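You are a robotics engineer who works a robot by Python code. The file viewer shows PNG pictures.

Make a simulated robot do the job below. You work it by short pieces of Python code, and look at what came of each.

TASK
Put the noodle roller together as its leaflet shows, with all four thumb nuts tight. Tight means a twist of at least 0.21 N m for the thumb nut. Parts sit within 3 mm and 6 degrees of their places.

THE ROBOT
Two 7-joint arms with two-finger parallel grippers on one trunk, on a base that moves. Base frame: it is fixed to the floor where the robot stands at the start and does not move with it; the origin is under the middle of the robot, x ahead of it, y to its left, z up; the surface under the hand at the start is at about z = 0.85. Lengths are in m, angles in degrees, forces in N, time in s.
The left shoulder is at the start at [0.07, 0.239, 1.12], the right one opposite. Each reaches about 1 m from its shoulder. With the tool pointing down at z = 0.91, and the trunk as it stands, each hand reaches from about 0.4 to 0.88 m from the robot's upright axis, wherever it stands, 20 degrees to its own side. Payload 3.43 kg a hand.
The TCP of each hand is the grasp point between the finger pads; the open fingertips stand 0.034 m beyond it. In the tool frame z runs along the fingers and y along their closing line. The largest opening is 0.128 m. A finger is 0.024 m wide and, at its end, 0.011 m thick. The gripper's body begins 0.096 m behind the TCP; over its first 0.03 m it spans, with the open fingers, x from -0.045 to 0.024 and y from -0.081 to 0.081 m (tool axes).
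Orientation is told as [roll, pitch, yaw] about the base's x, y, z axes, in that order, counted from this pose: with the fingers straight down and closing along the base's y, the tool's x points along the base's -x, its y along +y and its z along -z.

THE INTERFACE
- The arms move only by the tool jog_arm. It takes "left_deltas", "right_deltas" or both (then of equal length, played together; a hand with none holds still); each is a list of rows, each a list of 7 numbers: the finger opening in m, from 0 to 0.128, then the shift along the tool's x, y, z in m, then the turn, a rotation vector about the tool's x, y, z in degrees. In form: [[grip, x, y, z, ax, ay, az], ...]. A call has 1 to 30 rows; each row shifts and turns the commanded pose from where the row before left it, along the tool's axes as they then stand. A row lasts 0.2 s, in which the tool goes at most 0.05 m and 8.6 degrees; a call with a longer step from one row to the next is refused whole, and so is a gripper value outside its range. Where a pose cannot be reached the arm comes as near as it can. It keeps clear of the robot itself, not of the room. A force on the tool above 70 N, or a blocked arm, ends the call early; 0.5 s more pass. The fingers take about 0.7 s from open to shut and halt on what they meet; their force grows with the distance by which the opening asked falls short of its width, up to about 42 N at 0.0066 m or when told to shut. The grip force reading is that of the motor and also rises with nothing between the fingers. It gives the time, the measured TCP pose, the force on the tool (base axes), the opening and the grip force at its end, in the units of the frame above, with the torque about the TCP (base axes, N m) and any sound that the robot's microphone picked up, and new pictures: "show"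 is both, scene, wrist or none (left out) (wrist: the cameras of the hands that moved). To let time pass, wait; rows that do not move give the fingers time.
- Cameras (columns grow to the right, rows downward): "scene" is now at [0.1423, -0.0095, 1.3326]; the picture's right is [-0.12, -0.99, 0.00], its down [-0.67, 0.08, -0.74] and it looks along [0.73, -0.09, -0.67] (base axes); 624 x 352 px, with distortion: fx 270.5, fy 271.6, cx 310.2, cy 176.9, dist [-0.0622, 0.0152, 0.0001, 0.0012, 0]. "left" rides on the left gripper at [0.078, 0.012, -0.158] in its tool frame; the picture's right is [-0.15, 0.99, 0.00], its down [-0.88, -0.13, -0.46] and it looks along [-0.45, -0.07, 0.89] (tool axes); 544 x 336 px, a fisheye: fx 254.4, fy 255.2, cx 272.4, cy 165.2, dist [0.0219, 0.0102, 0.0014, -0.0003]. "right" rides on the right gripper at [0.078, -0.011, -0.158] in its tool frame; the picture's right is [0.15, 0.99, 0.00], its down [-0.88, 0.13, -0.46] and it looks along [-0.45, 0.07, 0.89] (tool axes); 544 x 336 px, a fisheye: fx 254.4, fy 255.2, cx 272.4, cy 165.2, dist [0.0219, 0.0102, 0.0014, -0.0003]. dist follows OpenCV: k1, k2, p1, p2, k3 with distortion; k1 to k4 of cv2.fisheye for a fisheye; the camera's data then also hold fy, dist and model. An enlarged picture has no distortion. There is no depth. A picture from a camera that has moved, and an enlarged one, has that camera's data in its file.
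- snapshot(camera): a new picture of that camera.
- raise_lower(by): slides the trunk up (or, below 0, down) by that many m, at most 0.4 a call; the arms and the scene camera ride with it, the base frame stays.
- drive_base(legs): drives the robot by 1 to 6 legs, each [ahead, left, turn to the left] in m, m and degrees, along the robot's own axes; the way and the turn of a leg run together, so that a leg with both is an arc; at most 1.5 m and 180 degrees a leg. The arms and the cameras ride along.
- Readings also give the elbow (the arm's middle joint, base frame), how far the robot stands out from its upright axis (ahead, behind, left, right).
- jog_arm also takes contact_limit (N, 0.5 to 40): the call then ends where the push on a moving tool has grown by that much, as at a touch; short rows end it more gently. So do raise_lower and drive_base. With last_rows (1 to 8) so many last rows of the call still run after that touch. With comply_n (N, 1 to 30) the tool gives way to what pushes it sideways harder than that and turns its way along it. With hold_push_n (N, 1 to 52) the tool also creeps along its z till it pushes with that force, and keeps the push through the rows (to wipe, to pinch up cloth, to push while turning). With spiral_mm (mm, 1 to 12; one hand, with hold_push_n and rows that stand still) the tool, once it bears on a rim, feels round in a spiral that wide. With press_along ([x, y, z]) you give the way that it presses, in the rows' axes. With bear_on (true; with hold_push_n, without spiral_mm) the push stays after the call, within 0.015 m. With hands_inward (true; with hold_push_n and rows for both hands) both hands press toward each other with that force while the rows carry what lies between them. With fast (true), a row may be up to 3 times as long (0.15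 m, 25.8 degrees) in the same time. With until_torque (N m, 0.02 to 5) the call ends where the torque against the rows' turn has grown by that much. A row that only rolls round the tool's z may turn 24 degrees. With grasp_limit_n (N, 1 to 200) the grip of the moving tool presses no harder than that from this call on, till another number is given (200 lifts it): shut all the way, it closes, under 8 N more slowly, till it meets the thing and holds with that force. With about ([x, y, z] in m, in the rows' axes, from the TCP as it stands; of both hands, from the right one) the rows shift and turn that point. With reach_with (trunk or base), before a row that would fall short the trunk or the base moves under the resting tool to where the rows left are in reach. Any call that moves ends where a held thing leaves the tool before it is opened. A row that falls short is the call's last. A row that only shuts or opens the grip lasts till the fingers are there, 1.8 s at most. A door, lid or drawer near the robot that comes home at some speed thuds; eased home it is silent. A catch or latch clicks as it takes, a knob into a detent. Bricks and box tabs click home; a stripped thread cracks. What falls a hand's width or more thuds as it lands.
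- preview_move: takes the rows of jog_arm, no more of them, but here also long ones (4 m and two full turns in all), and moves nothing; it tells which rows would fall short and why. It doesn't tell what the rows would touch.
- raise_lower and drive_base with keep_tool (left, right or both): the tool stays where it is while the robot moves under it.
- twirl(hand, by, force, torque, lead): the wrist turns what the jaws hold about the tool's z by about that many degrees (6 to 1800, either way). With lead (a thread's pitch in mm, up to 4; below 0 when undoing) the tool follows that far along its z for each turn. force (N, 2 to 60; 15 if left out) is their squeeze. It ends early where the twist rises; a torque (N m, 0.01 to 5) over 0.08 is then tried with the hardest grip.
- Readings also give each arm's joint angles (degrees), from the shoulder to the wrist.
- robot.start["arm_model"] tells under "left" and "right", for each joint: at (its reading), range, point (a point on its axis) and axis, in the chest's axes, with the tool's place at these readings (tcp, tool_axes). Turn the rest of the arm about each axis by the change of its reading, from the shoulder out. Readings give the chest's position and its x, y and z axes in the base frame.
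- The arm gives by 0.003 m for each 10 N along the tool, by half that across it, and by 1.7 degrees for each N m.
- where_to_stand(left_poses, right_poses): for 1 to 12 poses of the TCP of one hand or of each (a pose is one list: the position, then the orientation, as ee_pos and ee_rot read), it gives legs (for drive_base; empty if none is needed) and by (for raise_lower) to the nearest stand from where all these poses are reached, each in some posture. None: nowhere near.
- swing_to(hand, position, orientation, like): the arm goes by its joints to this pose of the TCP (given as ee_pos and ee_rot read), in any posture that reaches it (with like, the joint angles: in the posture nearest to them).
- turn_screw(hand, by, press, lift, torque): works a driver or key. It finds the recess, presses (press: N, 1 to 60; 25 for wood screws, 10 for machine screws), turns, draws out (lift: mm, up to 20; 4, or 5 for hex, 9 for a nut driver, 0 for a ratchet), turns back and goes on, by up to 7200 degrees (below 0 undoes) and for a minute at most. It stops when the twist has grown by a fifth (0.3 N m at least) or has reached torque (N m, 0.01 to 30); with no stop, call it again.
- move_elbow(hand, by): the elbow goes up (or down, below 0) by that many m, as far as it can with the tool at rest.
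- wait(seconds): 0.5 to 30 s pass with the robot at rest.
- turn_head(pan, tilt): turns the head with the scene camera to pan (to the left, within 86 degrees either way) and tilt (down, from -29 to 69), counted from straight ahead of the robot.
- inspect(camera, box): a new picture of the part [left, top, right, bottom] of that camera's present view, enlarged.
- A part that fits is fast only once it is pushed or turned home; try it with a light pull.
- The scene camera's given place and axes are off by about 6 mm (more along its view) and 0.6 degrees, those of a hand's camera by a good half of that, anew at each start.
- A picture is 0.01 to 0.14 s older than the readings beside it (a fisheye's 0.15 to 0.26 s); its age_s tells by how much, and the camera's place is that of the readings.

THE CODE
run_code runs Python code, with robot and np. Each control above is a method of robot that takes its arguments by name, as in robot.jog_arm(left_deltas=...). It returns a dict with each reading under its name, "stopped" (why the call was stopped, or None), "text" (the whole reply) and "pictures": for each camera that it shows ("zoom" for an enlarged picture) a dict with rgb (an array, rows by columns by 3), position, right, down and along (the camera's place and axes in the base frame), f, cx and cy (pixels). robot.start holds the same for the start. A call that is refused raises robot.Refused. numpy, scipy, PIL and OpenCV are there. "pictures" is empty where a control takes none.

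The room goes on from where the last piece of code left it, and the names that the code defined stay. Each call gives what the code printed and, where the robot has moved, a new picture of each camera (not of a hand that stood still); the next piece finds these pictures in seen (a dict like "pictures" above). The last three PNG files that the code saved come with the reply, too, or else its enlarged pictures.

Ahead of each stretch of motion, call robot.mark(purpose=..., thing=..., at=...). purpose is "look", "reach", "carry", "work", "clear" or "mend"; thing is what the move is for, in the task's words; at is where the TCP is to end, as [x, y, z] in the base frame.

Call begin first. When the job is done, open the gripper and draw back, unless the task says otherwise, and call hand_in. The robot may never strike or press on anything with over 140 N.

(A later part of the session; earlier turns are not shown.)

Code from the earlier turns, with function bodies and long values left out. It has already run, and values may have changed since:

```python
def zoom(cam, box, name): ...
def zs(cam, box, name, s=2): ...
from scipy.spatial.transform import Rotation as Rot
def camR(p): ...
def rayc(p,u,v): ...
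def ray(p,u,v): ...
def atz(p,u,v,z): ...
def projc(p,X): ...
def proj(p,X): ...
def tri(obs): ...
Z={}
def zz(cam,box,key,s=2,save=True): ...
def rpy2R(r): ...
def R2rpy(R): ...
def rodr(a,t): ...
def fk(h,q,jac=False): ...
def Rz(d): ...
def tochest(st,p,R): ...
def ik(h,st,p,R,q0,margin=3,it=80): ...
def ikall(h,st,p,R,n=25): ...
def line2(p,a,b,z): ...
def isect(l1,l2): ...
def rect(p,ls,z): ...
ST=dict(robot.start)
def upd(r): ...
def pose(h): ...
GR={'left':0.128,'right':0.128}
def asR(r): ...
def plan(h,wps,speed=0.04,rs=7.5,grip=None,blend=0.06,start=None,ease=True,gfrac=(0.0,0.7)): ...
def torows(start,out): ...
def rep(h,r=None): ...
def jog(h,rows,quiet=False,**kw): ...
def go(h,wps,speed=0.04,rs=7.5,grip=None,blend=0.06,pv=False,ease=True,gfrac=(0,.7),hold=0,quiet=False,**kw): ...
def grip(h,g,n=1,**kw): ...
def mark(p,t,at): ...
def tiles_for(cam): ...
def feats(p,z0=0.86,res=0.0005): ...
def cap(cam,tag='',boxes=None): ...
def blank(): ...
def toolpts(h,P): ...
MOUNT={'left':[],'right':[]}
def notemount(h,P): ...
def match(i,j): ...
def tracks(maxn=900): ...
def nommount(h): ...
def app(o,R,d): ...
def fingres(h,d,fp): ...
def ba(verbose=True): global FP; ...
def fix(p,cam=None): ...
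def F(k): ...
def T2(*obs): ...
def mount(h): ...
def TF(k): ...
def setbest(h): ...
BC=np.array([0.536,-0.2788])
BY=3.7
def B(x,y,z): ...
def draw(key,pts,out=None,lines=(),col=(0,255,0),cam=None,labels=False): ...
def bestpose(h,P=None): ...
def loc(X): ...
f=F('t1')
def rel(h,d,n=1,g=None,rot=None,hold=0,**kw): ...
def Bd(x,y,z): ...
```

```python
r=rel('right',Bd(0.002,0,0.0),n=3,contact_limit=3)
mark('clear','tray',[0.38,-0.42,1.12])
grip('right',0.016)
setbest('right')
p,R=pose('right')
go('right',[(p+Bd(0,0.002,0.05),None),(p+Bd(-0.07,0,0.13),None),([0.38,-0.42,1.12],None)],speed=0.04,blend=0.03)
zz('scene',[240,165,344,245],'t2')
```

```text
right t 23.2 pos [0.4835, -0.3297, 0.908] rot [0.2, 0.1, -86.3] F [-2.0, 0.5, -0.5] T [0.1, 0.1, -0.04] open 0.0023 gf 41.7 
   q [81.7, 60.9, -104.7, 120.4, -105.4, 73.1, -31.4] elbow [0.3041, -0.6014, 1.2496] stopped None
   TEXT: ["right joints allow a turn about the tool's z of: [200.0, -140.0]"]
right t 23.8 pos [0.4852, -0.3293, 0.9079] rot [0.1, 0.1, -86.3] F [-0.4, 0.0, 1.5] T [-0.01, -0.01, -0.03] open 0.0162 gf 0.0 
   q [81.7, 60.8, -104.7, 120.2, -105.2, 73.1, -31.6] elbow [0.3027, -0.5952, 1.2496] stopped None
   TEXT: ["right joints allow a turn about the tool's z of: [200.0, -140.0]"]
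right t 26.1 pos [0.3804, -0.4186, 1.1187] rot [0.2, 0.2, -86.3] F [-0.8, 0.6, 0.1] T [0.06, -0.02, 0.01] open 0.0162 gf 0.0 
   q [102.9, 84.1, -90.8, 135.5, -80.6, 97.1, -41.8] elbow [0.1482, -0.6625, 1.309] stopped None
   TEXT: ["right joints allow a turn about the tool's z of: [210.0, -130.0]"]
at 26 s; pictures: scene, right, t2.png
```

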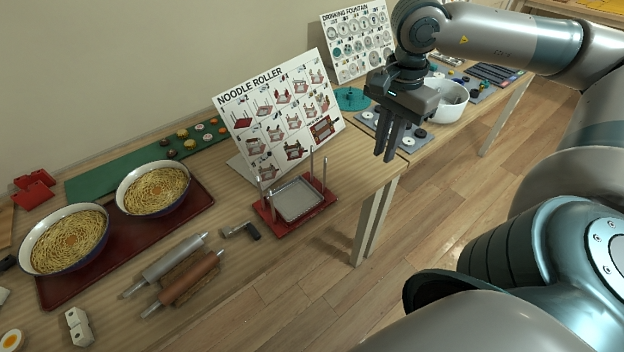

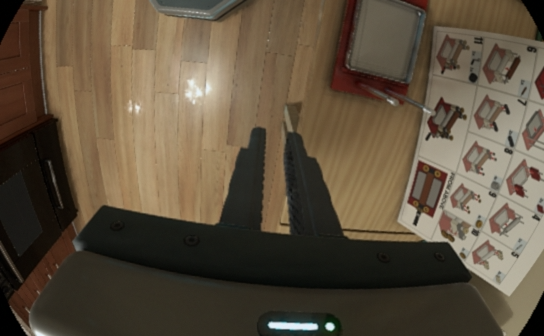

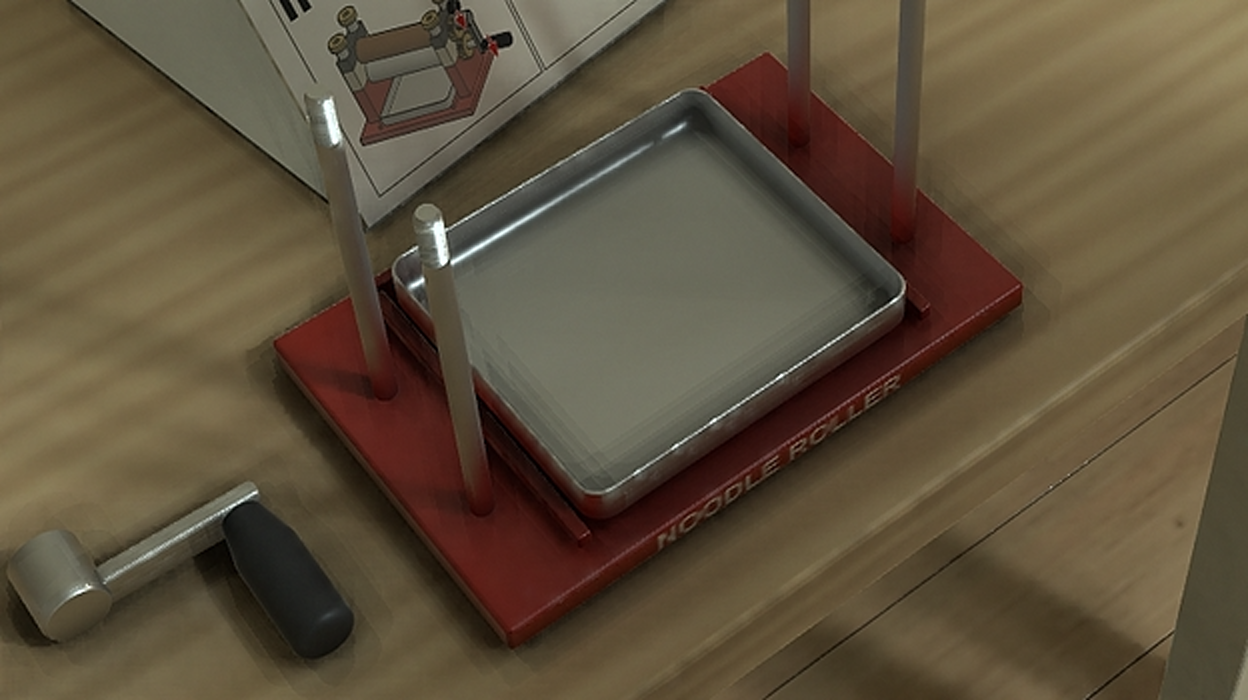

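```python
print(notemount('right',seen['right']))
cap('right','park',boxes=[[x,y,x+110,y+110] for y in (0,110) for x in (320,420)]+[[410,190,520,300]])
X=ba()
def tiltR(yaw,tilt):  # body leans toward the camera side by tilt
    return rpy2R([0,0,yaw])@rodr([0,1,0],np.radians(-tilt))
print(tiltR(0,15))
qn=np.array([85,50,-88,80,97,-85,50.])
for st in [(0.25,0.15,-45,1.289),(0.25,0.12,-45,1.289)]:
  print(st)
  for n,p,R in [('red1',[1.0025,.3724,.922],rpy2R([0,0,18.3])),('red1 up',[1.0,.3724,1.15],rpy2R([0,0,18.3])),('red2',[1.06,.368,.925],tiltR(-1.7,15)),('R hi',B(0,-.086,1.12),rpy2R([0,0,-86.3])),('R lo',B(0,-.086,.935),rpy2R([0,0,-86.3])),('L lo',B(0,.095,.935),tiltR(-86.3,15)),('L hi',B(0,.095,1.12),tiltR(-86.3,15)),('nut2',[.99,.643,.895],rpy2R([0,0,0])),('nut4',[1.032,.494,.895],rpy2R([0,0,0]))]:
    q,e,W=ik('left',st,p,R,qn); print('  ',n,round(e*1e3,1),q.round(0),W[3].round(2),round(np.linalg.norm(W[5]-W[1]),3))
blank()
```

```text
[ 0.0775 -0.0124 -0.1593]
view 8 right park 5318
tracks 748 median res mrad 0.17644287973994607 fp [0.0653 0.0119 0.034  0.0001]
scene [-0.01  1.95 -0.97] [ 0.014 -0.246  0.451]
left [ 1.35 -0.48  0.62] [-0.374  0.258  0.023]
right [-2.54  0.61  1.24] [0.207 0.233 0.015]
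0 scene start 204 [ 0.1  0.1 -0.2] [ 0.01 -0.   -0.  ]
1 left start 55 [-0.4  0.   0.2] [ 0.01  0.04 -0.01]
2 right start 170 [ 0.3 -0.  -0.3] [-0.05 -0.01  0.03]
3 scene up 244 [-0.1 -0.1  0.1] [-0.01 -0.01  0.  ]
4 left up 67 [0.2 0.1 0. ] [-0.02 -0.02 -0.01]
5 right up 253 [-0.3  0.2  0.1] [-0.02 -0.02 -0.06]
6 right tray 49 [-0.5  0.3  0.3] [-0.09 -0.08 -0.06]
7 scene tray 325 [0.  0.  0.1] [0.01 0.   0.01]
8 right park 104 [ 0.4 -0.6 -0.3] [ 0.15  0.11 -0.01]
fing 1.2 1.3
[[-0.9659  0.      0.2588]
 [ 0.      1.      0.    ]
 [-0.2588  0.     -0.9659]]
(0.25, 0.15, -45, 1.289)
   red1 0.0 [ 74.  95. -97.  96.  89. -68.  65.] [0.77 0.58 1.29] 0.562
   red1 up 0.0 [  98.   97.  -82.   99.   92. -106.   66.] [0.76 0.59 1.29] 0.553
   red2 0.1 [ 74.  94. -97.  97.  75. -57.  52.] [0.77 0.58 1.29] 0.56
   R hi 0.1 [ 96.  -5. -88.  76.  95. -93.  40.] [ 0.71 -0.07  1.33] 0.645
   R lo 0.1 [ 81.  -5. -97.  74.  83. -82.  39.] [ 0.71 -0.07  1.22] 0.652
   L lo 0.0 [  78.   16. -100.  125.   59.  -81.   71.] [0.82 0.04 1.2 ] 0.419
   L hi 0.0 [ 96.  16. -86. 128.  84. -86.  71.] [0.82 0.04 1.34] 0.404
   nut2 0.0 [  76.  106. -112.   71.  107.  -58.    4.] [0.7  0.63 1.3 ] 0.662
   nut4 0.0 [  71.   97. -101.   80.   98.  -61.   26.] [0.75 0.59 1.29] 0.629
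(0.25, 0.12, -45, 1.289)
   red1 0.0 [ 74.  97. -97.  95.  90. -67.  61.] [0.75 0.56 1.29] 0.568
   red1 up 0.0 [  97.   99.  -81.   97.   91. -106.   62.] [0.74 0.57 1.29] 0.559
   red2 0.0 [ 74.  97. -98.  96.  77. -55.  48.] [0.76 0.56 1.29] 0.566
   R hi 0.0 [ 96.  -1. -87.  84.  96. -93.  44.] [ 0.74 -0.09  1.34] 0.615
   R lo 0.0 [ 81.  -2. -97.  82.  82. -82.  44.] [ 0.73 -0.09  1.22] 0.623
   L lo 0.1 [  77.   18. -100.  130.   57.  -82.   73.] [0.83 0.03 1.19] 0.391
   L hi 0.0 [ 96.  18. -86. 133.  85. -86.  74.] [0.83 0.02 1.34] 0.375
   nut2 0.1 [  78.  106. -115.   66.  110.  -59.   -2.] [0.7 0.6 1.3] 0.679
   nut4 0.1 [  71.   99. -103.   77.  101.  -60.   21.] [0.74 0.57 1.29] 0.64
at 26 s; pictures: blank.png
```

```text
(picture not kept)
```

```python
def leg(x,y,hd):
    x0,y0,h0=ST['robot x, y, heading']; d=Rz(-h0)[:2,:2]@[x-x0,y-y0]; th=np.radians(hd-h0)
    if abs(th)>1e-4:
        a=np.sin(th)/th; b=(1-np.cos(th))/th; d=np.linalg.solve([[a,-b],[b,a]],d)
    return [float(d[0]),float(d[1]),float(hd-h0)]
def stand(): return tuple(ST['robot x, y, heading'])+(ST['chest position'][2],)
l=leg(0.25,0.145,-45); print(l)
mark('reach','red block',[1.0025,.3724,.922])
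r=upd(robot.drive_base(legs=[l])); print(r['text'])
```

```text
[0.17680013888548665, 0.23684217955349718, -45.0]
clock: 29.3
left_ee_pos: [0.9068, -0.0049, 1.3394]
left_ee_rot: [0.0, 0.1, -45.1]
left_force: [0.4, -0.9, 0.2]
left_ft_torque: [-0.01, 0.01, -0.02]
left_opening: 0.1282
left_gripper_force: 0.0
left_joint angles: [-29.8, 139.2, 38.5, 91.3, 131.1, -87.0, 29.1]
left_elbow: [0.7884, 0.3157, 1.5726]
right_ee_pos: [0.2196, -0.4186, 1.1188]
right_ee_rot: [0.0, 0.1, -131.5]
right_force: [0.0, 0.2, 0.3]
right_ft_torque: [-0.02, 0.01, 0.01]
right_opening: 0.0162
right_gripper_force: 0.0
right_joint angles: [102.9, 83.9, -90.8, 135.4, -80.6, 97.2, -41.6]
right_elbow: [-0.1169, -0.424, 1.3063]
trunk travel left (down, up): [-0.771, 0.169]
robot x, y, heading: [0.2512, 0.1448, -44.8]
stands out: [0.623, 0.299, 0.591, 0.736]
chest position: [0.2523, 0.1428, 1.2917]
chest axes: [[0.7044, -0.7098, -0.0025], [0.7098, 0.7044, 0.0006], [0.0013, -0.0023, 1.0]]
head pan, tilt: [-34.9, 47.9]
at 29 s; pictures: scene, right, left
```

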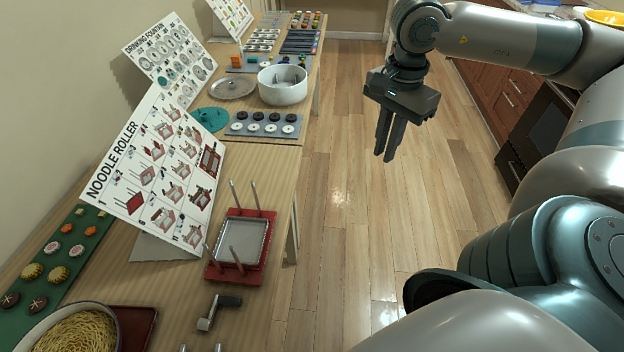

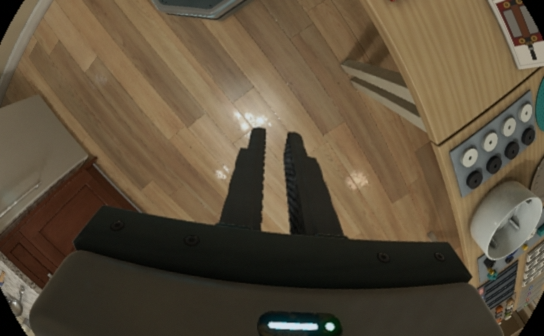

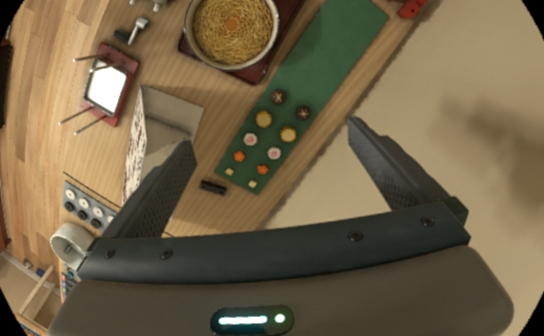

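```python
print(notemount('left',seen['left']))
cap('left','A',boxes=[[x,y,x+105,y+105] for y in (0,100) for x in (60,160,260)])
cap('scene','A',boxes=[[x,y,x+180,y+102] for y in (70,160,250) for x in (0,140)])
X=ba()
zz('left',[180,155,250,215],'bk2b'); zz('scene',[190,175,294,300],'t2')
```

```text
[ 0.0778  0.0113 -0.1571]
view 9 left A 3806
view 10 scene A 22915
tracks 1155 median res mrad 0.1796818666271808 fp [0.0652 0.0119 0.034  0.0001]
scene [-0.05  1.69 -0.96] [ 0.002 -0.245  0.447]
left [ 1.42 -0.17  0.33] [-0.353  0.257  0.01 ]
right [-2.56  0.66  1.37] [0.22  0.241 0.013]
0 scene start 280 [ 0.1  0.2 -0.2] [ 0.   -0.01 -0.  ]
1 left start 58 [-0.3 -0.2  0.2] [0.01 0.04 0.  ]
2 right start 206 [ 0.4  0.1 -0.4] [-0.05 -0.01  0.03]
3 scene up 353 [-0.   0.1  0.2] [-0.01 -0.02  0.  ]
4 left up 72 [0.2 0.1 0.2] [-0.02 -0.01  0.01]
5 right up 362 [-0.3  0.3  0. ] [-0.02 -0.02 -0.07]
6 right tray 49 [-0.4  0.4  0.4] [-0.09 -0.08 -0.06]
7 scene tray 478 [ 0. -0. -0.] [-0.   -0.    0.01]
8 right park 108 [ 0.3 -0.7 -0.2] [0.14 0.12 0.01]
9 left A 28 [-0.1  0.  -0.1] [ 0.01 -0.01 -0.  ]
10 scene A 368 [-0.  -0.2 -0.1] [0.01 0.03 0.  ]
fing 1.3 1.4
at 29 s; pictures: bk2b.png, t2.png
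```

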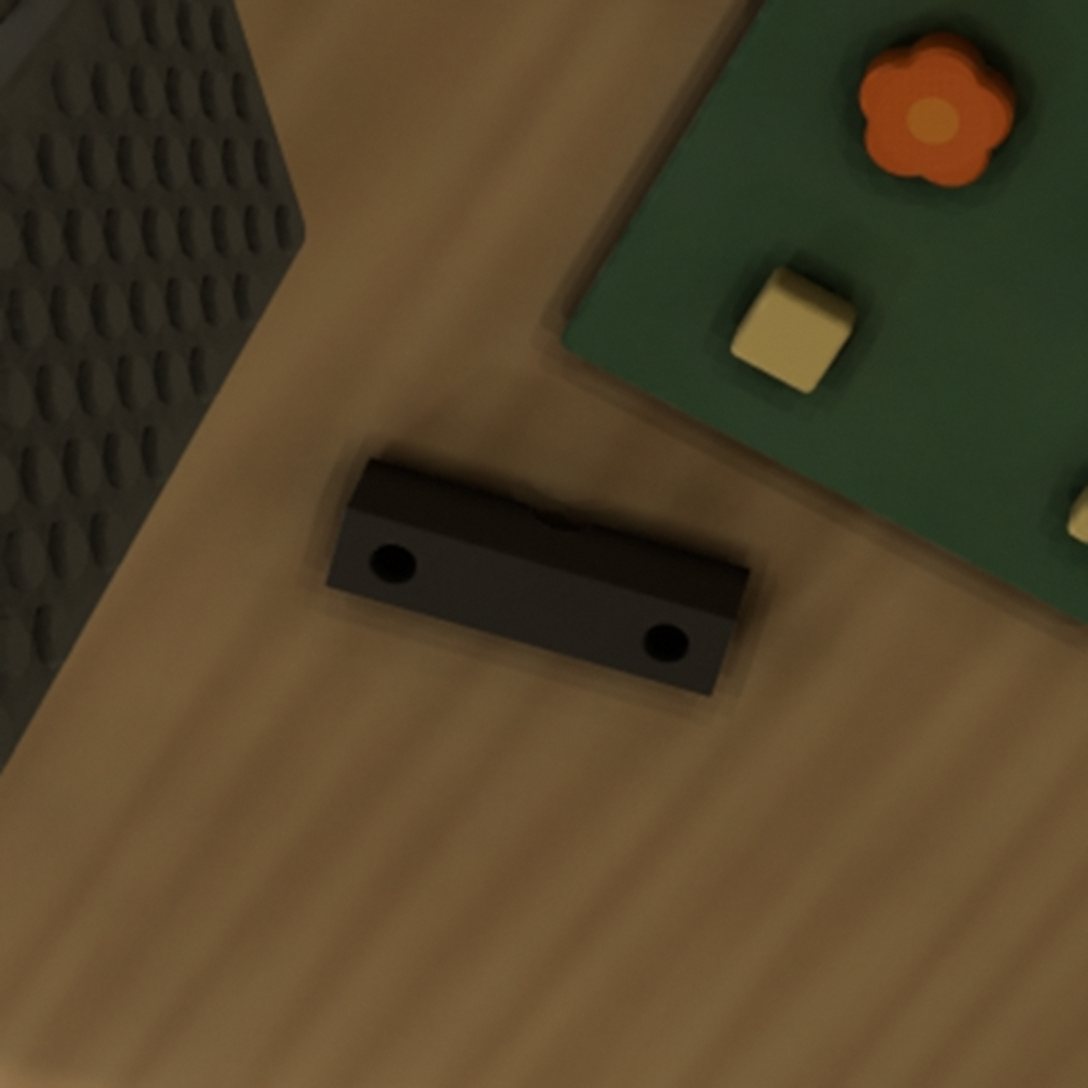

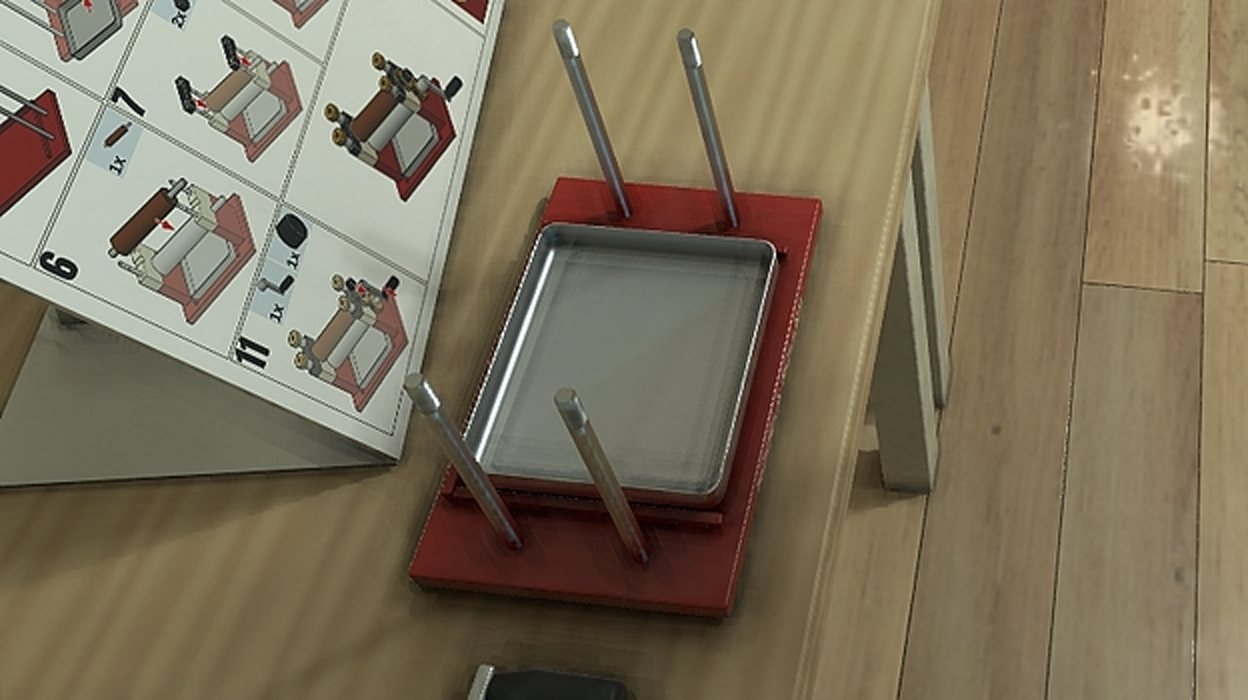

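```python
print('black2',T2(('bk2b',393,563),('bk2',572,541)),T2(('bk2b',666,642),('bk2',689,648)))
print('rods',[loc(atz(F('t2'),u,v,1.009)) for u,v in [(566,396),(414,379),(686,34),(561,25)]])
def wallgap(P):
    P=np.atleast_2d(P); back=(1.0795+(0.7916-P[:,1])*0.0672)-P[:,0]; left=(0.7936-(1.08-P[:,0])*0.067)-P[:,1]
    return back.min(),left.min()
GP=np.array([[x,y,z] for x in (-.045,.024) for y in (-.081,.081) for z in (-.096,-.14)]+[[x,y,.034] for x in (-.012,.012) for y in (-.075,.075)]+[[.11,y,-.175] for y in (-.03,.03)]+[[-.05,0,-.236],[.05,0,-.236],[0,.05,-.236],[0,-.05,-.236]])
def simswing(h,q1,q0=None,n=11):
    st=stand(); q0=np.array(ST[h+'_joint angles']) if q0 is None else q0
    for s in np.linspace(0,1,n):
        q=q0+(q1-q0)*s; p,R,pts=fk(h,q); Q=Rz(st[2]); o=np.array([st[0],st[1],st[3]]); p=Q@p+o; R=Q@R; W=pts@Q.T+o
        G=GP@R.T+p
        print(round(s,1),p.round(3),'tilt',round(np.degrees(np.arccos(-R[2,2]))),'gap',np.round(wallgap(G),3),'zmin',G[:,2].min().round(3),'elbow',W[3].round(2))
for tgt in ([0.96,0.36,1.10],[0.93,0.35,1.15]):
    q,e,W=ik('left',stand(),tgt,rpy2R([0,0,18.3]),qn); print(q.round(0)); simswing('left',q)
```

```text
black2 (array([ 0.9351, -0.3797,  0.8708]), [0.2, 0.2]) (array([ 0.9887, -0.3636,  0.8711]), [0.3, 0.3])
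rods [array([-0.0282,  0.0865,  1.009 ]), array([0.0286, 0.0855, 1.009 ]), array([-0.0284, -0.0859,  1.009 ]), array([ 0.0274, -0.0856,  1.009 ])]
[ 92. 101. -85. 109.  92. -97.  71.]
code38:13: RuntimeWarning: invalid value encountered in arccos
  print(round(s,1),p.round(3),'tilt',round(np.degrees(np.arccos(-R[2,2]))),'gap',np.round(wallgap(G),3),'zmin',G[:,2].min().round(3),'elbow',W[3].round(2))
Traceback (most recent call last):
  File "code38", line 15, in <module>
    q,e,W=ik('left',stand(),tgt,rpy2R([0,0,18.3]),qn); print(q.round(0)); simswing('left',q)
                                                                          ~~~~~~~~^^^^^^^^^^
  File "code38", line 13, in simswing
    print(round(s,1),p.round(3),'tilt',round(np.degrees(np.arccos(-R[2,2]))),'gap',np.round(wallgap(G),3),'zmin',G[:,2].min().round(3),'elbow',W[3].round(2))
                                       ~~~~~^^^^^^^^^^^^^^^^^^^^^^^^^^^^^^^^
ValueError: cannot convert float NaN to integer
at 29 s; pictures: none, as the robot has not moved
```

```python
def simswing(h,q1,q0=None,n=11):
    st=stand(); q0=np.array(ST[h+'_joint angles']) if q0 is None else q0
    for s in np.linspace(0,1,n):
        q=q0+(q1-q0)*s; p,R,pts=fk(h,q); Q=Rz(st[2]); o=np.array([st[0],st[1],st[3]]); p=Q@p+o; R=Q@R; W=pts@Q.T+o
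        G=GP@R.T+p
        print(round(s,1),p.round(3),'tilt',round(np.degrees(np.arccos(np.clip(-R[2,2],-1,1)))),'gap',np.round(wallgap(G),3),'zmin',G[:,2].min().round(3),'elbow',W[3].round(2))
for tgt in ([0.96,0.36,1.10],):
    q,e,W=ik('left',stand(),tgt,rpy2R([0,0,18.3]),qn); print(q.round(0)); simswing('left',q)
r=go('left',[([0.96,0.36,1.12],[0,0,18.3]),([1.0025,.3724,1.0],None),([1.0025,.3724,.922],None)],pv=True)
r=go('left',[([0.96,0.36,1.12],[0,0,18.3]),([1.0025,.3724,.922],None),([0.95,.3,1.15],None),([0.6,-0.05,1.18],[0,0,-60]),(B(0,-.086,1.1),[0,0,-86.3])],pv=True,speed=.12,rs=20)
blank()
```

```text
[ 92. 101. -85. 109.  92. -97.  71.]
0.0 [0.904 0.004 1.343] tilt 0 gap [0.138 0.675] zmin 1.309 elbow [0.79 0.32 1.57]
0.1 [0.943 0.096 1.369] tilt 6 gap [0.109 0.601] zmin 1.329 elbow [0.76 0.39 1.58]
0.2 [0.966 0.189 1.379] tilt 9 gap [0.096 0.515] zmin 1.337 elbow [0.73 0.45 1.58]
0.3 [0.975 0.275 1.37 ] tilt 10 gap [0.095 0.43 ] zmin 1.329 elbow [0.7  0.51 1.56]
0.4 [0.974 0.345 1.342] tilt 9 gap [0.101 0.362] zmin 1.304 elbow [0.69 0.56 1.52]
0.5 [0.969 0.395 1.3  ] tilt 7 gap [0.098 0.308] zmin 1.264 elbow [0.67 0.59 1.48]
0.6 [0.963 0.422 1.251] tilt 5 gap [0.091 0.275] zmin 1.214 elbow [0.67 0.62 1.44]
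0.7 [0.958 0.428 1.201] tilt 3 gap [0.087 0.265] zmin 1.164 elbow [0.68 0.63 1.39]
0.8 [0.956 0.416 1.156] tilt 2 gap [0.085 0.275] zmin 1.12 elbow [0.69 0.63 1.35]
0.9 [0.957 0.391 1.122] tilt 1 gap [0.084 0.301] zmin 1.087 elbow [0.71 0.62 1.32]
1.0 [0.96 0.36 1.1 ] tilt 0 gap [0.085 0.336] zmin 1.066 elbow [0.73 0.61 1.29]
18 every row is in reach
16 left hand would fall short: row 13, 14, 15, 16 (row 13: joint 1, 2 at its end (1 is at the shoulder); short by 0.079 m and 8.0 degrees; another posture of the arm reaches the last pose; with reach_with the robot looks for a place from which the rows are in reach)
at 29 s; pictures: scene, blank.png
```

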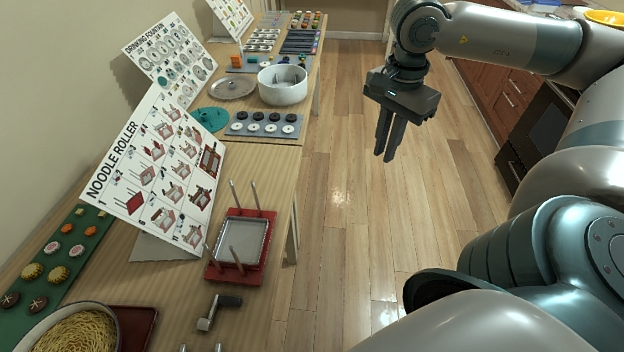

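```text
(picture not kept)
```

```python
tgt=[0.99,0.368,1.04]
q,e,W=ik('left',stand(),tgt,rpy2R([0,0,18.3]),qn)
upd(robot.turn_head(pan=70,tilt=42))
r=upd(robot.swing_to(hand='left',position=tgt,orientation=[0,0,18.3],like=[float(x) for x in q])); rep('left',r)
```

```text
left t 38.1 pos [0.9903, 0.3686, 1.04] rot [0.0, 0.0, 18.4] F [-0.3, -0.4, -0.1] T [-0.02, -0.02, -0.03] open 0.1282 gf 0.1 
   q [80.2, 100.6, -84.3, 103.5, 90.8, -85.7, 66.5] elbow [0.7407, 0.5992, 1.3023] stopped None
at 38 s; pictures: scene, left
```

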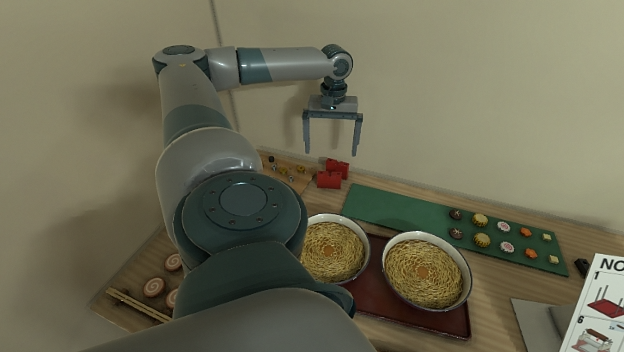

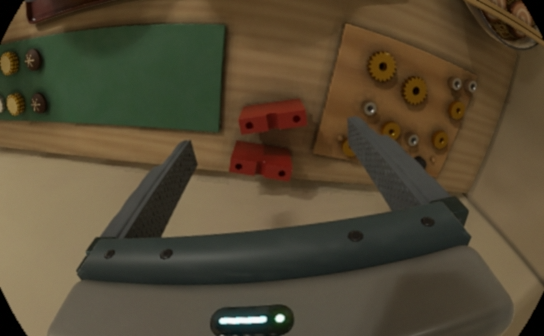

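```python
print(notemount('left',seen['left']))
cap('left','red',boxes=[[x,0,x+125,125] for x in (0,110,330,420)]+[[330,90,480,190]])
X=ba()
zz('left',[215,90,315,190],'r1'); zz('left',[335,35,485,185],'bd3'); zz('scene',[255,135,359,200],'bd4')
```

```text
[ 0.0783  0.012  -0.1585]
Traceback (most recent call last):
  File "code41", line 3, in <module>
    cap('left','red',boxes=[[x,0,x+125,125] for x in (0,110,330,420)]+[[330,90,480,190]])
    ~~~^^^^^^^^^^^^^^^^^^^^^^^^^^^^^^^^^^^^^^^^^^^^^^^^^^^^^^^^^^^^^^^^^^^^^^^^^^^^^^^^^^
  File "code16", line 35, in cap
    T.append(robot.inspect(camera=cam,box=b)['pictures']['zoom'])
             ~~~~~~~~~~~~~^^^^^^^^^^^^^^^^^^
Refused: 545 is not a number from 0 to 544
at 38 s; pictures: 174_zoom.png, 175_zoom.png, 176_zoom.png
```

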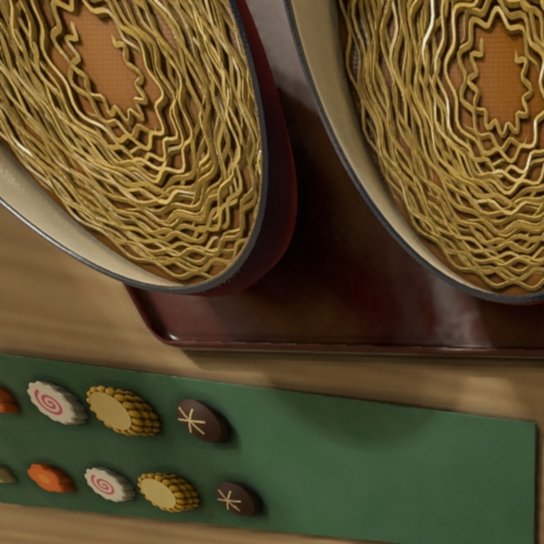

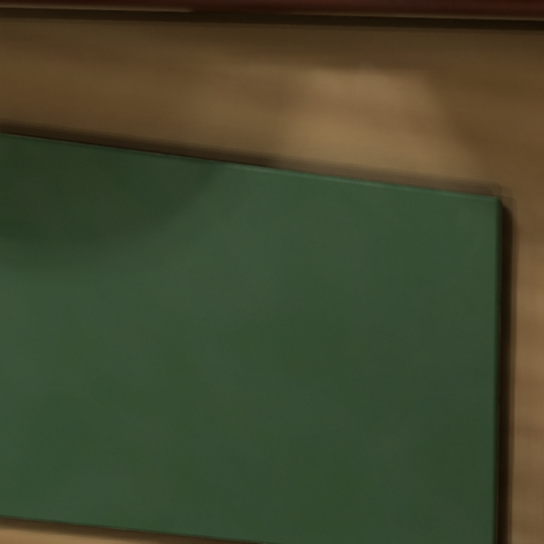

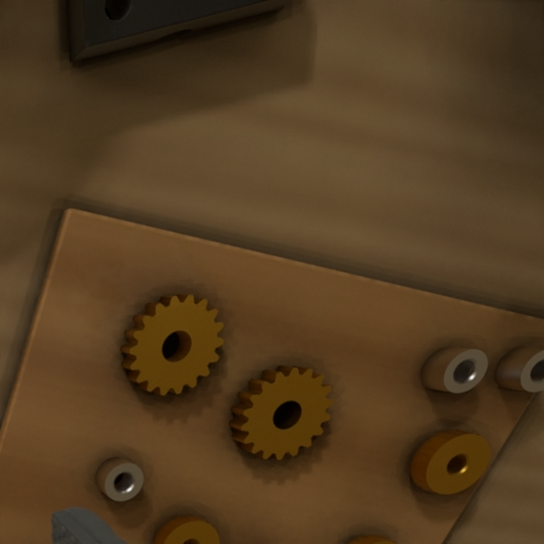

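```python
cap('left','red',boxes=[[0,0,125,125],[350,20,470,140],[419,0,544,125],[330,90,480,190]])
X=ba()
zz('left',[215,90,315,190],'r1'); zz('left',[335,45,485,185],'bd3'); zz('scene',[255,135,359,200],'bd4')
```

```text
view 11 left red 3996
tracks 1179 median res mrad 0.17557454165577716 fp [0.0653 0.0119 0.034  0.    ]
scene [ 0.01  1.55 -0.99] [-0.    -0.258  0.439]
left [1.26 0.16 0.21] [-0.333  0.279 -0.005]
right [-2.62  0.67  1.22] [ 0.219  0.255 -0.002]
0 scene start 275 [ 0.1  0.2 -0.2] [ 0.   -0.01 -0.01]
1 left start 61 [-0.2 -0.2  0.2] [0.03 0.04 0.01]
2 right start 209 [ 0.4  0.1 -0.4] [-0.06 -0.02  0.03]
3 scene up 360 [-0.1  0.1  0.3] [-0.01 -0.02  0.01]
4 left up 77 [0.2 0.  0. ] [-0.02 -0.    0.01]
5 right up 364 [-0.3  0.4  0.1] [-0.02 -0.02 -0.07]
6 right tray 49 [-0.4  0.4  0.3] [-0.09 -0.07 -0.06]
7 scene tray 491 [-0. -0.  0.] [ 0. -0.  0.]
8 right park 107 [ 0.3 -0.6 -0.2] [0.14 0.13 0.  ]
9 left A 42 [-0.2 -0.1 -0.2] [ 0.03 -0.01 -0.02]
10 scene A 372 [-0.1 -0.2 -0.1] [0.01 0.03 0.01]
11 left red 19 [-0.2  0.1  0.2] [-0.02 -0.    0.02]
fing 1.4 1.4
at 38 s; pictures: r1.png, bd3.png, bd4.png
```

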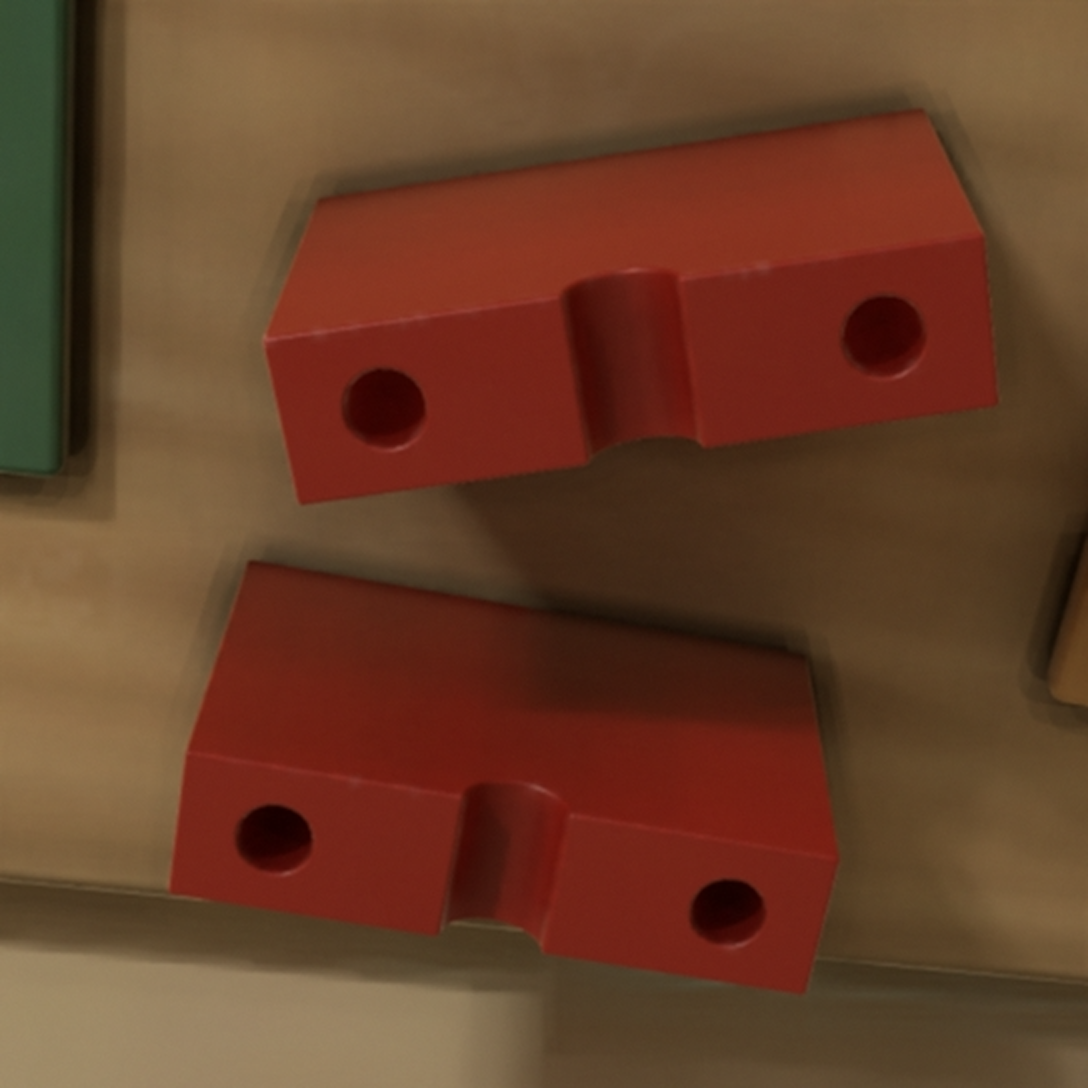

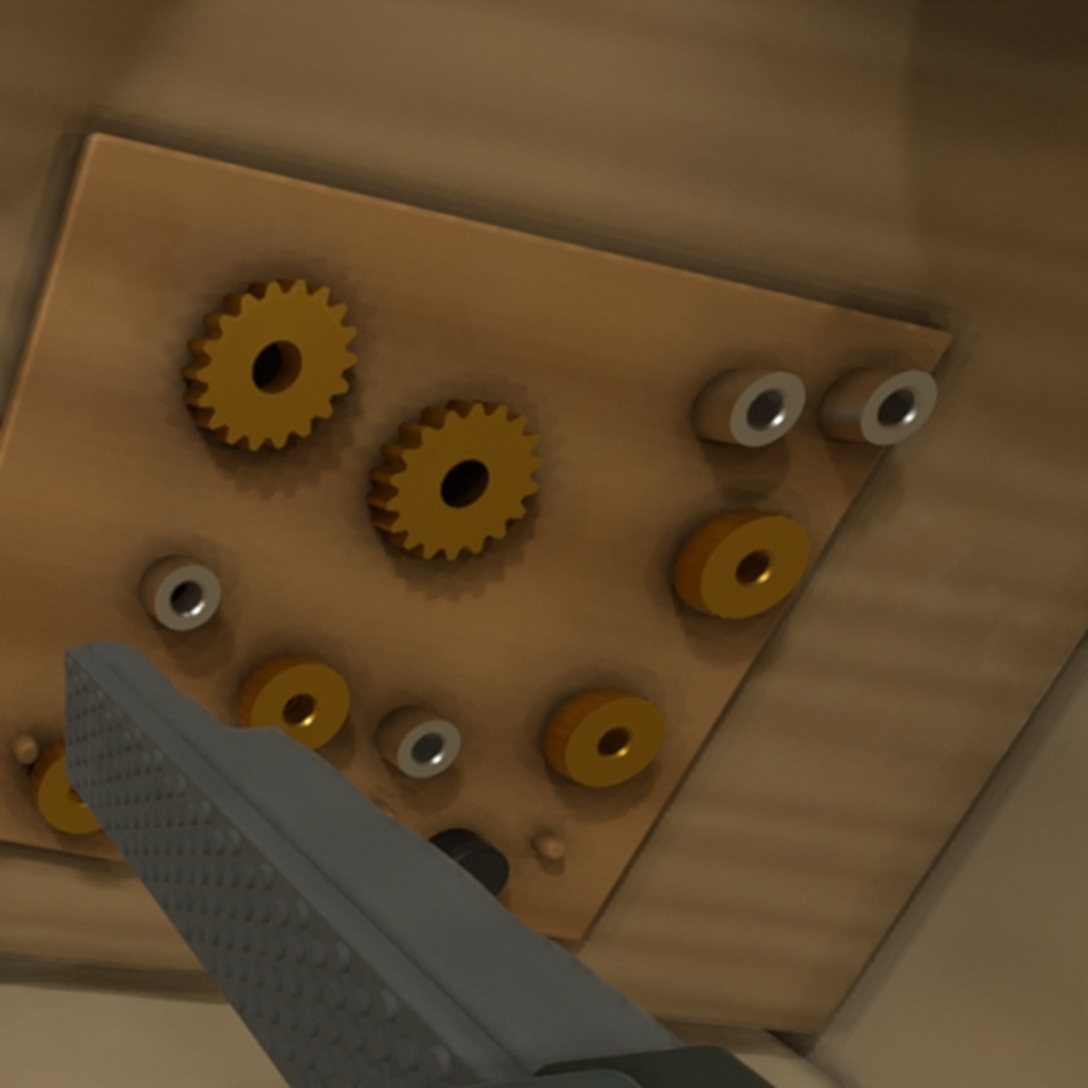

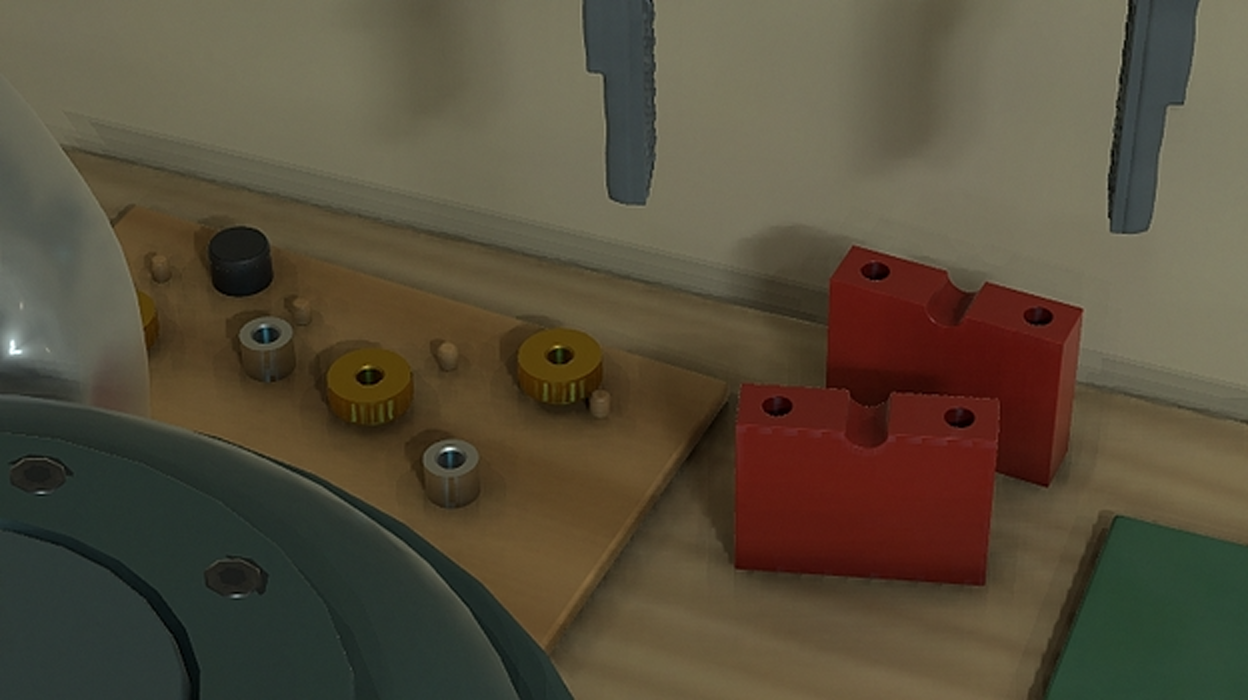

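```python
P={}
for n,obs in dict(red1a=[('r1',883,336),('bd4',777,406),('bd1',907,265)],red1b=[('r1',384,409),('bd4',959,417),('bd1',1071,274)],
  red2a=[('r1',728,914),('bd4',875,271),('bd1',996,163)],red2b=[('r1',274,839),('bd4',1038,316),('bd1',1143,198)],
  r1topFa=[('r1',983,234),('bd4',736,426)],r1topFb=[('r1',266,340),('bd4',997,441)],r1botFa=[('r1',924,110),('bd4',736,568)],r1botFb=[('r1',319,200),('bd4',985,583)],r1topBa=[('r1',997,404),('bd4',742,384)],r1topBb=[('r1',301,503),('bd4',999,399)],
  nut1=[('bd3',754,567),('bd1',198,282)],nut2=[('bd3',613,741),('bd1',304,215),('bd2',801,595)],nut3=[('bd3',299,709),('bd1',537,264),('bd4',370,375),('bd2',492,647)],nut4=[('bd4',560,355),('bd1',711,249),('bd2',327,754)],
  sl1=[('bd3',767,409),('bd1',186,349)],sl4=[('bd3',897,407),('bd1',96,336)],sl2=[('bd3',428,748),('bd1',443,232),('bd4',266,334)],sl3=[('bd3',187,597),('bd1',611,328),('bd4',451,457)],
  gear1=[('bd3',465,482),('bd1',397,351),('bd2',554,460)],gear2=[('bd3',277,366),('bd1',523,422),('bd2',351,433)],cap=[('bd1',418,162),('bd4',240,243),('sA',492,236)],
  boardFR=[('bd3',94,133),('bd1',622,569),('bd2',140,316)],boardBL=[('bd3',581,938),('bd1',320,142),('bd4',134,207)],peg1=[('bd3',25,750),('bd4',600,396),('bd1',747,284)],peg4=[('bd3',551,848),('bd4',160,259),('bd1',344,178)],peg2=[('bd4',447,346),('bd1',608,246),('bd2',445,712)],peg3=[('bd4',301,302),('bd1',474,211),('bd2',625,692)]).items():
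    P[n],e=T2(*obs); print(n,P[n],e)
for a,b in (('red1a','red1b'),('red2a','red2b'),('r1topFa','r1topFb'),('r1topFa','r1topBa'),('r1topFa','r1botFa'),('r1topFb','r1botFb')):
    d=P[a]-P[b]; print(a,b,np.linalg.norm(d).round(4),np.degrees(np.arctan2(d[1],d[0])).round(2),(P[a]+P[b])/2)
print('hole dia',np.linalg.norm(atz(F('r1'),841,336,.913)-atz(F('r1'),926,336,.913)))
print('wall',atz(F('r1'),0,882,.852),atz(F('r1'),1088,985,.852),atz(F('r1'),0,945,.852),atz(F('bd3'),815,1030,.852))
```

```text
red1a [0.9932 0.3997 0.9133] [1.1, 0.5, 0.6]
red1b [1.0113 0.3467 0.913 ] [1.0, 0.5, 0.5]
red2a [1.0684 0.3969 0.9127] [1.1, 0.6, 0.5]
red2b [1.0678 0.3408 0.9125] [1.0, 0.5, 0.5]
r1topFa [0.9803 0.4082 0.9127] [0.9, 0.9]
r1topFb [1.0057 0.3329 0.9126] [0.9, 0.9]
r1botFa [0.9803 0.4079 0.8522] [1.0, 1.0]
r1botFb [1.0054 0.3327 0.8526] [1.0, 1.0]
r1topBa [0.9986 0.4141 0.9132] [0.9, 0.9]
r1topBb [1.0241 0.3389 0.9128] [1.0, 1.0]
nut1 [0.934  0.6536 0.8737] [0.7, 0.7]
nut2 [0.9876 0.6426 0.8737] [0.3, 0.7, 0.5]
nut3 [0.9942 0.5466 0.8738] [0.8, 0.7, 0.8, 0.7]
nut4 [1.0317 0.494  0.8717] [0.4, 0.3, 0.7]
sl1 [0.8964 0.6334 0.8737] [0.8, 0.8]
sl4 [0.8901 0.6669 0.8736] [0.5, 0.5]
sl2 [0.9989 0.5887 0.8743] [0.8, 0.7, 0.3]
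sl3 [0.9689 0.5026 0.8742] [0.9, 0.7, 0.6]
gear1 [0.9269 0.566  0.8722] [0.5, 0.8, 0.5]
gear2 [0.9087 0.5054 0.8717] [0.7, 0.8, 0.4]
cap [1.0425 0.6251 0.8707] [0.1, 0.2, 0.1]
boardFR [0.8666 0.4463 0.8584] [0.8, 1.0, 0.5]
boardBL [1.0575 0.6806 0.8589] [1.1, 1.2, 0.5]
peg1 [1.0222 0.4747 0.8678] [0.4, 0.3, 0.4]
peg4 [1.0256 0.648  0.8676] [0.3, 0.7, 0.5]
peg2 [1.0244 0.5334 0.8671] [0.9, 0.5, 1.1]
peg3 [1.025  0.5911 0.867 ] [1.0, 0.5, 1.4]
red1a red1b 0.056 108.83 [1.0023 0.3732 0.9132]
red2a red2b 0.0561 89.43 [1.0681 0.3689 0.9126]
r1topFa r1topFb 0.0795 108.68 [0.993  0.3706 0.9127]
r1topFa r1topBa 0.0192 -162.04 [0.9894 0.4112 0.913 ]
r1topFa r1botFa 0.0605 92.54 [0.9803 0.408  0.8825]
r1topFb r1botFb 0.06 32.02 [1.0056 0.3328 0.8826]
hole dia 0.009392864092041873
wall [1.1141 0.2993 0.852 ] [1.1038 0.4628 0.852 ] [1.1249 0.3    0.852 ] [1.0816 0.791  0.852 ]
at 38 s; pictures: none, as the robot has not moved
```

```python
def campose(key):
    Pz=Z[key]; t,R=nommount(Pz['cam']); Rt=camR(Pz)@R.T; return np.array(Pz['position'])-Rt@t,Rt
def setcam(key):
    h=Z[key]['cam']; p,R=campose(key); assert np.linalg.norm(p-pose(h)[0])<0.008
    ST[h+'_ee_pos']=list(p); ST[h+'_ee_rot']=list(R2rpy(R)); return p,R
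def pair(key,a,b,z):
    A=atz(F(key),*a,z); Bq=atz(F(key),*b,z); d=A-Bq
    return (A+Bq)/2,np.degrees(np.arctan2(d[1],d[0])),np.linalg.norm(d)
c,ang,L=pair('r1',(883,336),(384,409),0.9128); print(c,ang,L)
print(setcam('r1')[0])
go('left',[([c[0],c[1],0.97],[0,0,ang-90]),([c[0],c[1],0.922],None)],grip=0.098,speed=0.03,blend=0.02)
grip('left',0.06)
zz('left',[190,85,380,245],'h1')
```

```text
[1.0019 0.3742 0.9128] 108.53423360678856 0.05610989341779812
[0.9895 0.3687 1.04  ]
left t 39.8 pos [1.0023, 0.3749, 0.9212] rot [-0.1, 0.0, 18.7] F [-0.3, -0.2, 0.3] T [0.03, 0.02, 0.02] open 0.0978 gf 0.1 
   q [70.9, 96.1, -94.4, 97.2, 89.0, -66.4, 65.2] elbow [0.7617, 0.5767, 1.2922] stopped None
   TEXT: ["left joints allow a turn about the tool's z of: [230.0, -100.0]"]
left t 40.3 pos [1.0027, 0.375, 0.9211] rot [0.0, 0.0, 18.6] F [-0.2, -0.2, 0.4] T [-0.07, 0.01, -0.07] open 0.0794 gf 42.4 
   q [70.9, 96.1, -94.3, 97.1, 89.2, -66.5, 65.0] elbow [0.7645, 0.5789, 1.2899] stopped None
   TEXT: ["left joints allow a turn about the tool's z of: [230.0, -100.0]"]
at 40 s; pictures: scene, left, h1.png
```

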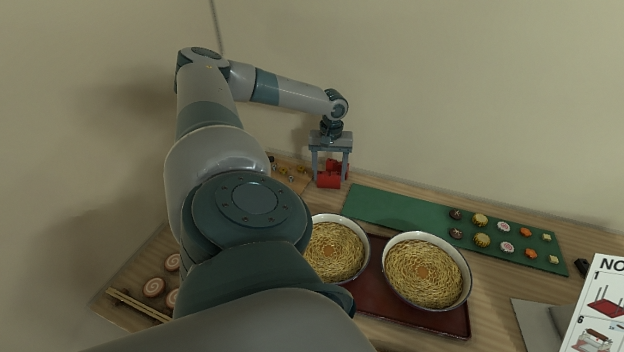

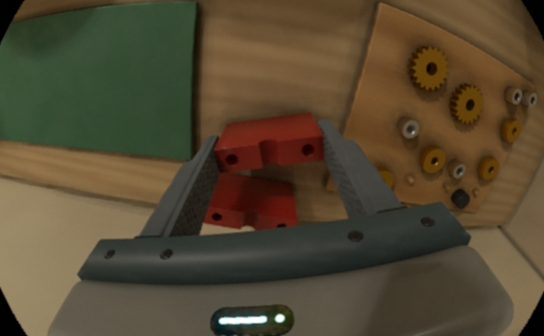

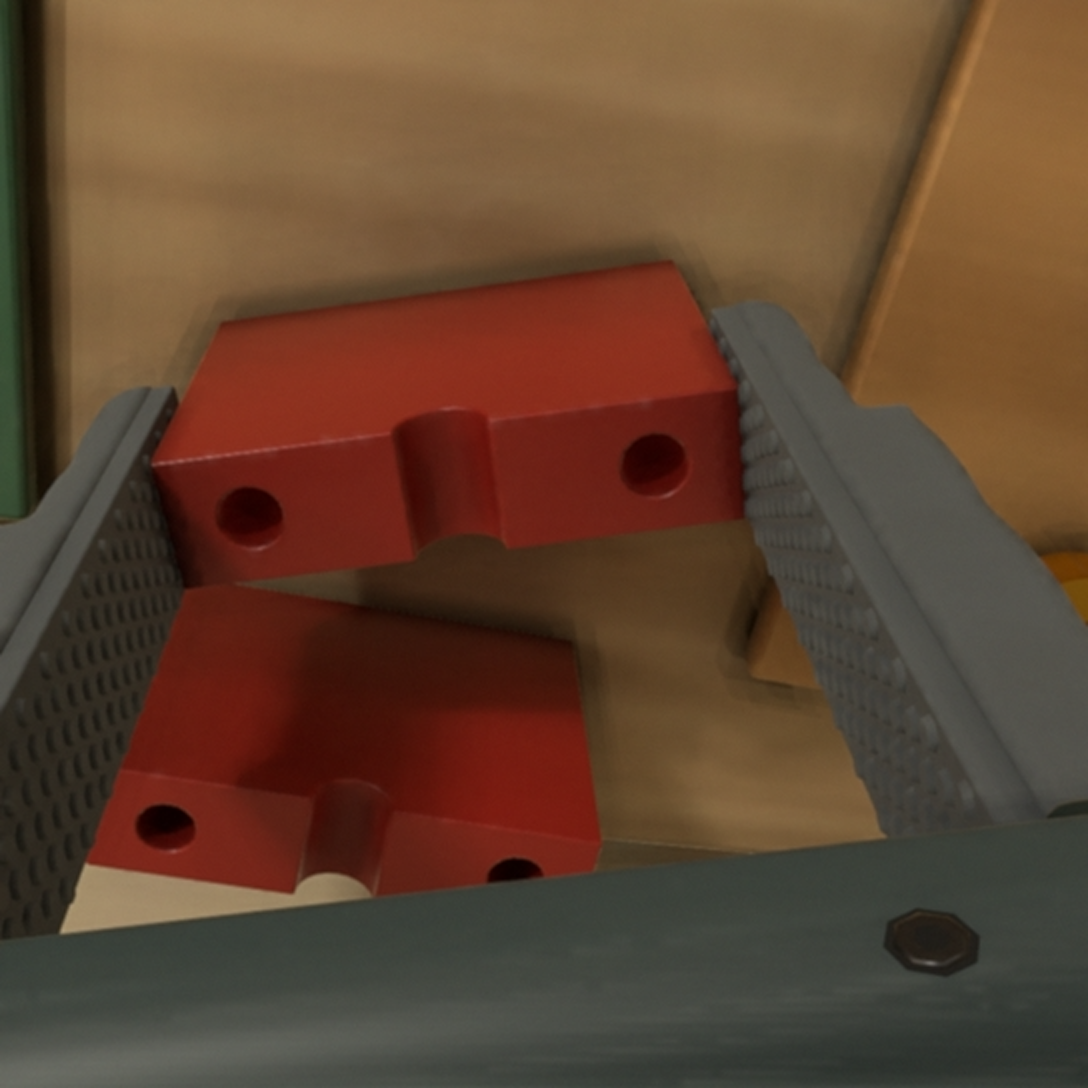

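```python
zz('left',[365,40,544,215],'bd5')
setbest('left'); p,R=pose('left')
tg=B(0,-0.0858,1.13)
wp=[(p+[-0.005,0,0.10],None),([0.90,0.27,1.13],[0,0,0]),([0.60,-0.10,1.14],[0,0,-62]),(tg,[0,0,BY-90])]
go('left',wp,pv=True,speed=0.045)
mark('carry','red block',B(0,-0.0858,0.934))
go('left',wp,speed=0.045)
upd(robot.turn_head(pan=-20,tilt=48))
zz('left',[195,70,345,200],'h1')
```

```text
25 every row is in reach
left t 45.9 pos [0.5379, -0.3677, 1.1275] rot [0.0, 0.3, -86.2] F [0.0, -1.2, -2.3] T [0.01, -0.03, 0.0] open 0.0794 gf 42.1 
   q [94.1, -4.5, -83.4, 78.8, 92.8, -97.0, 42.6] elbow [0.7201, -0.0793, 1.3207] stopped None
   TEXT: ["left joints allow a turn about the tool's z of: [210.0, -130.0]"]
at 48 s; pictures: scene, left, bd5.png, h1.png
```

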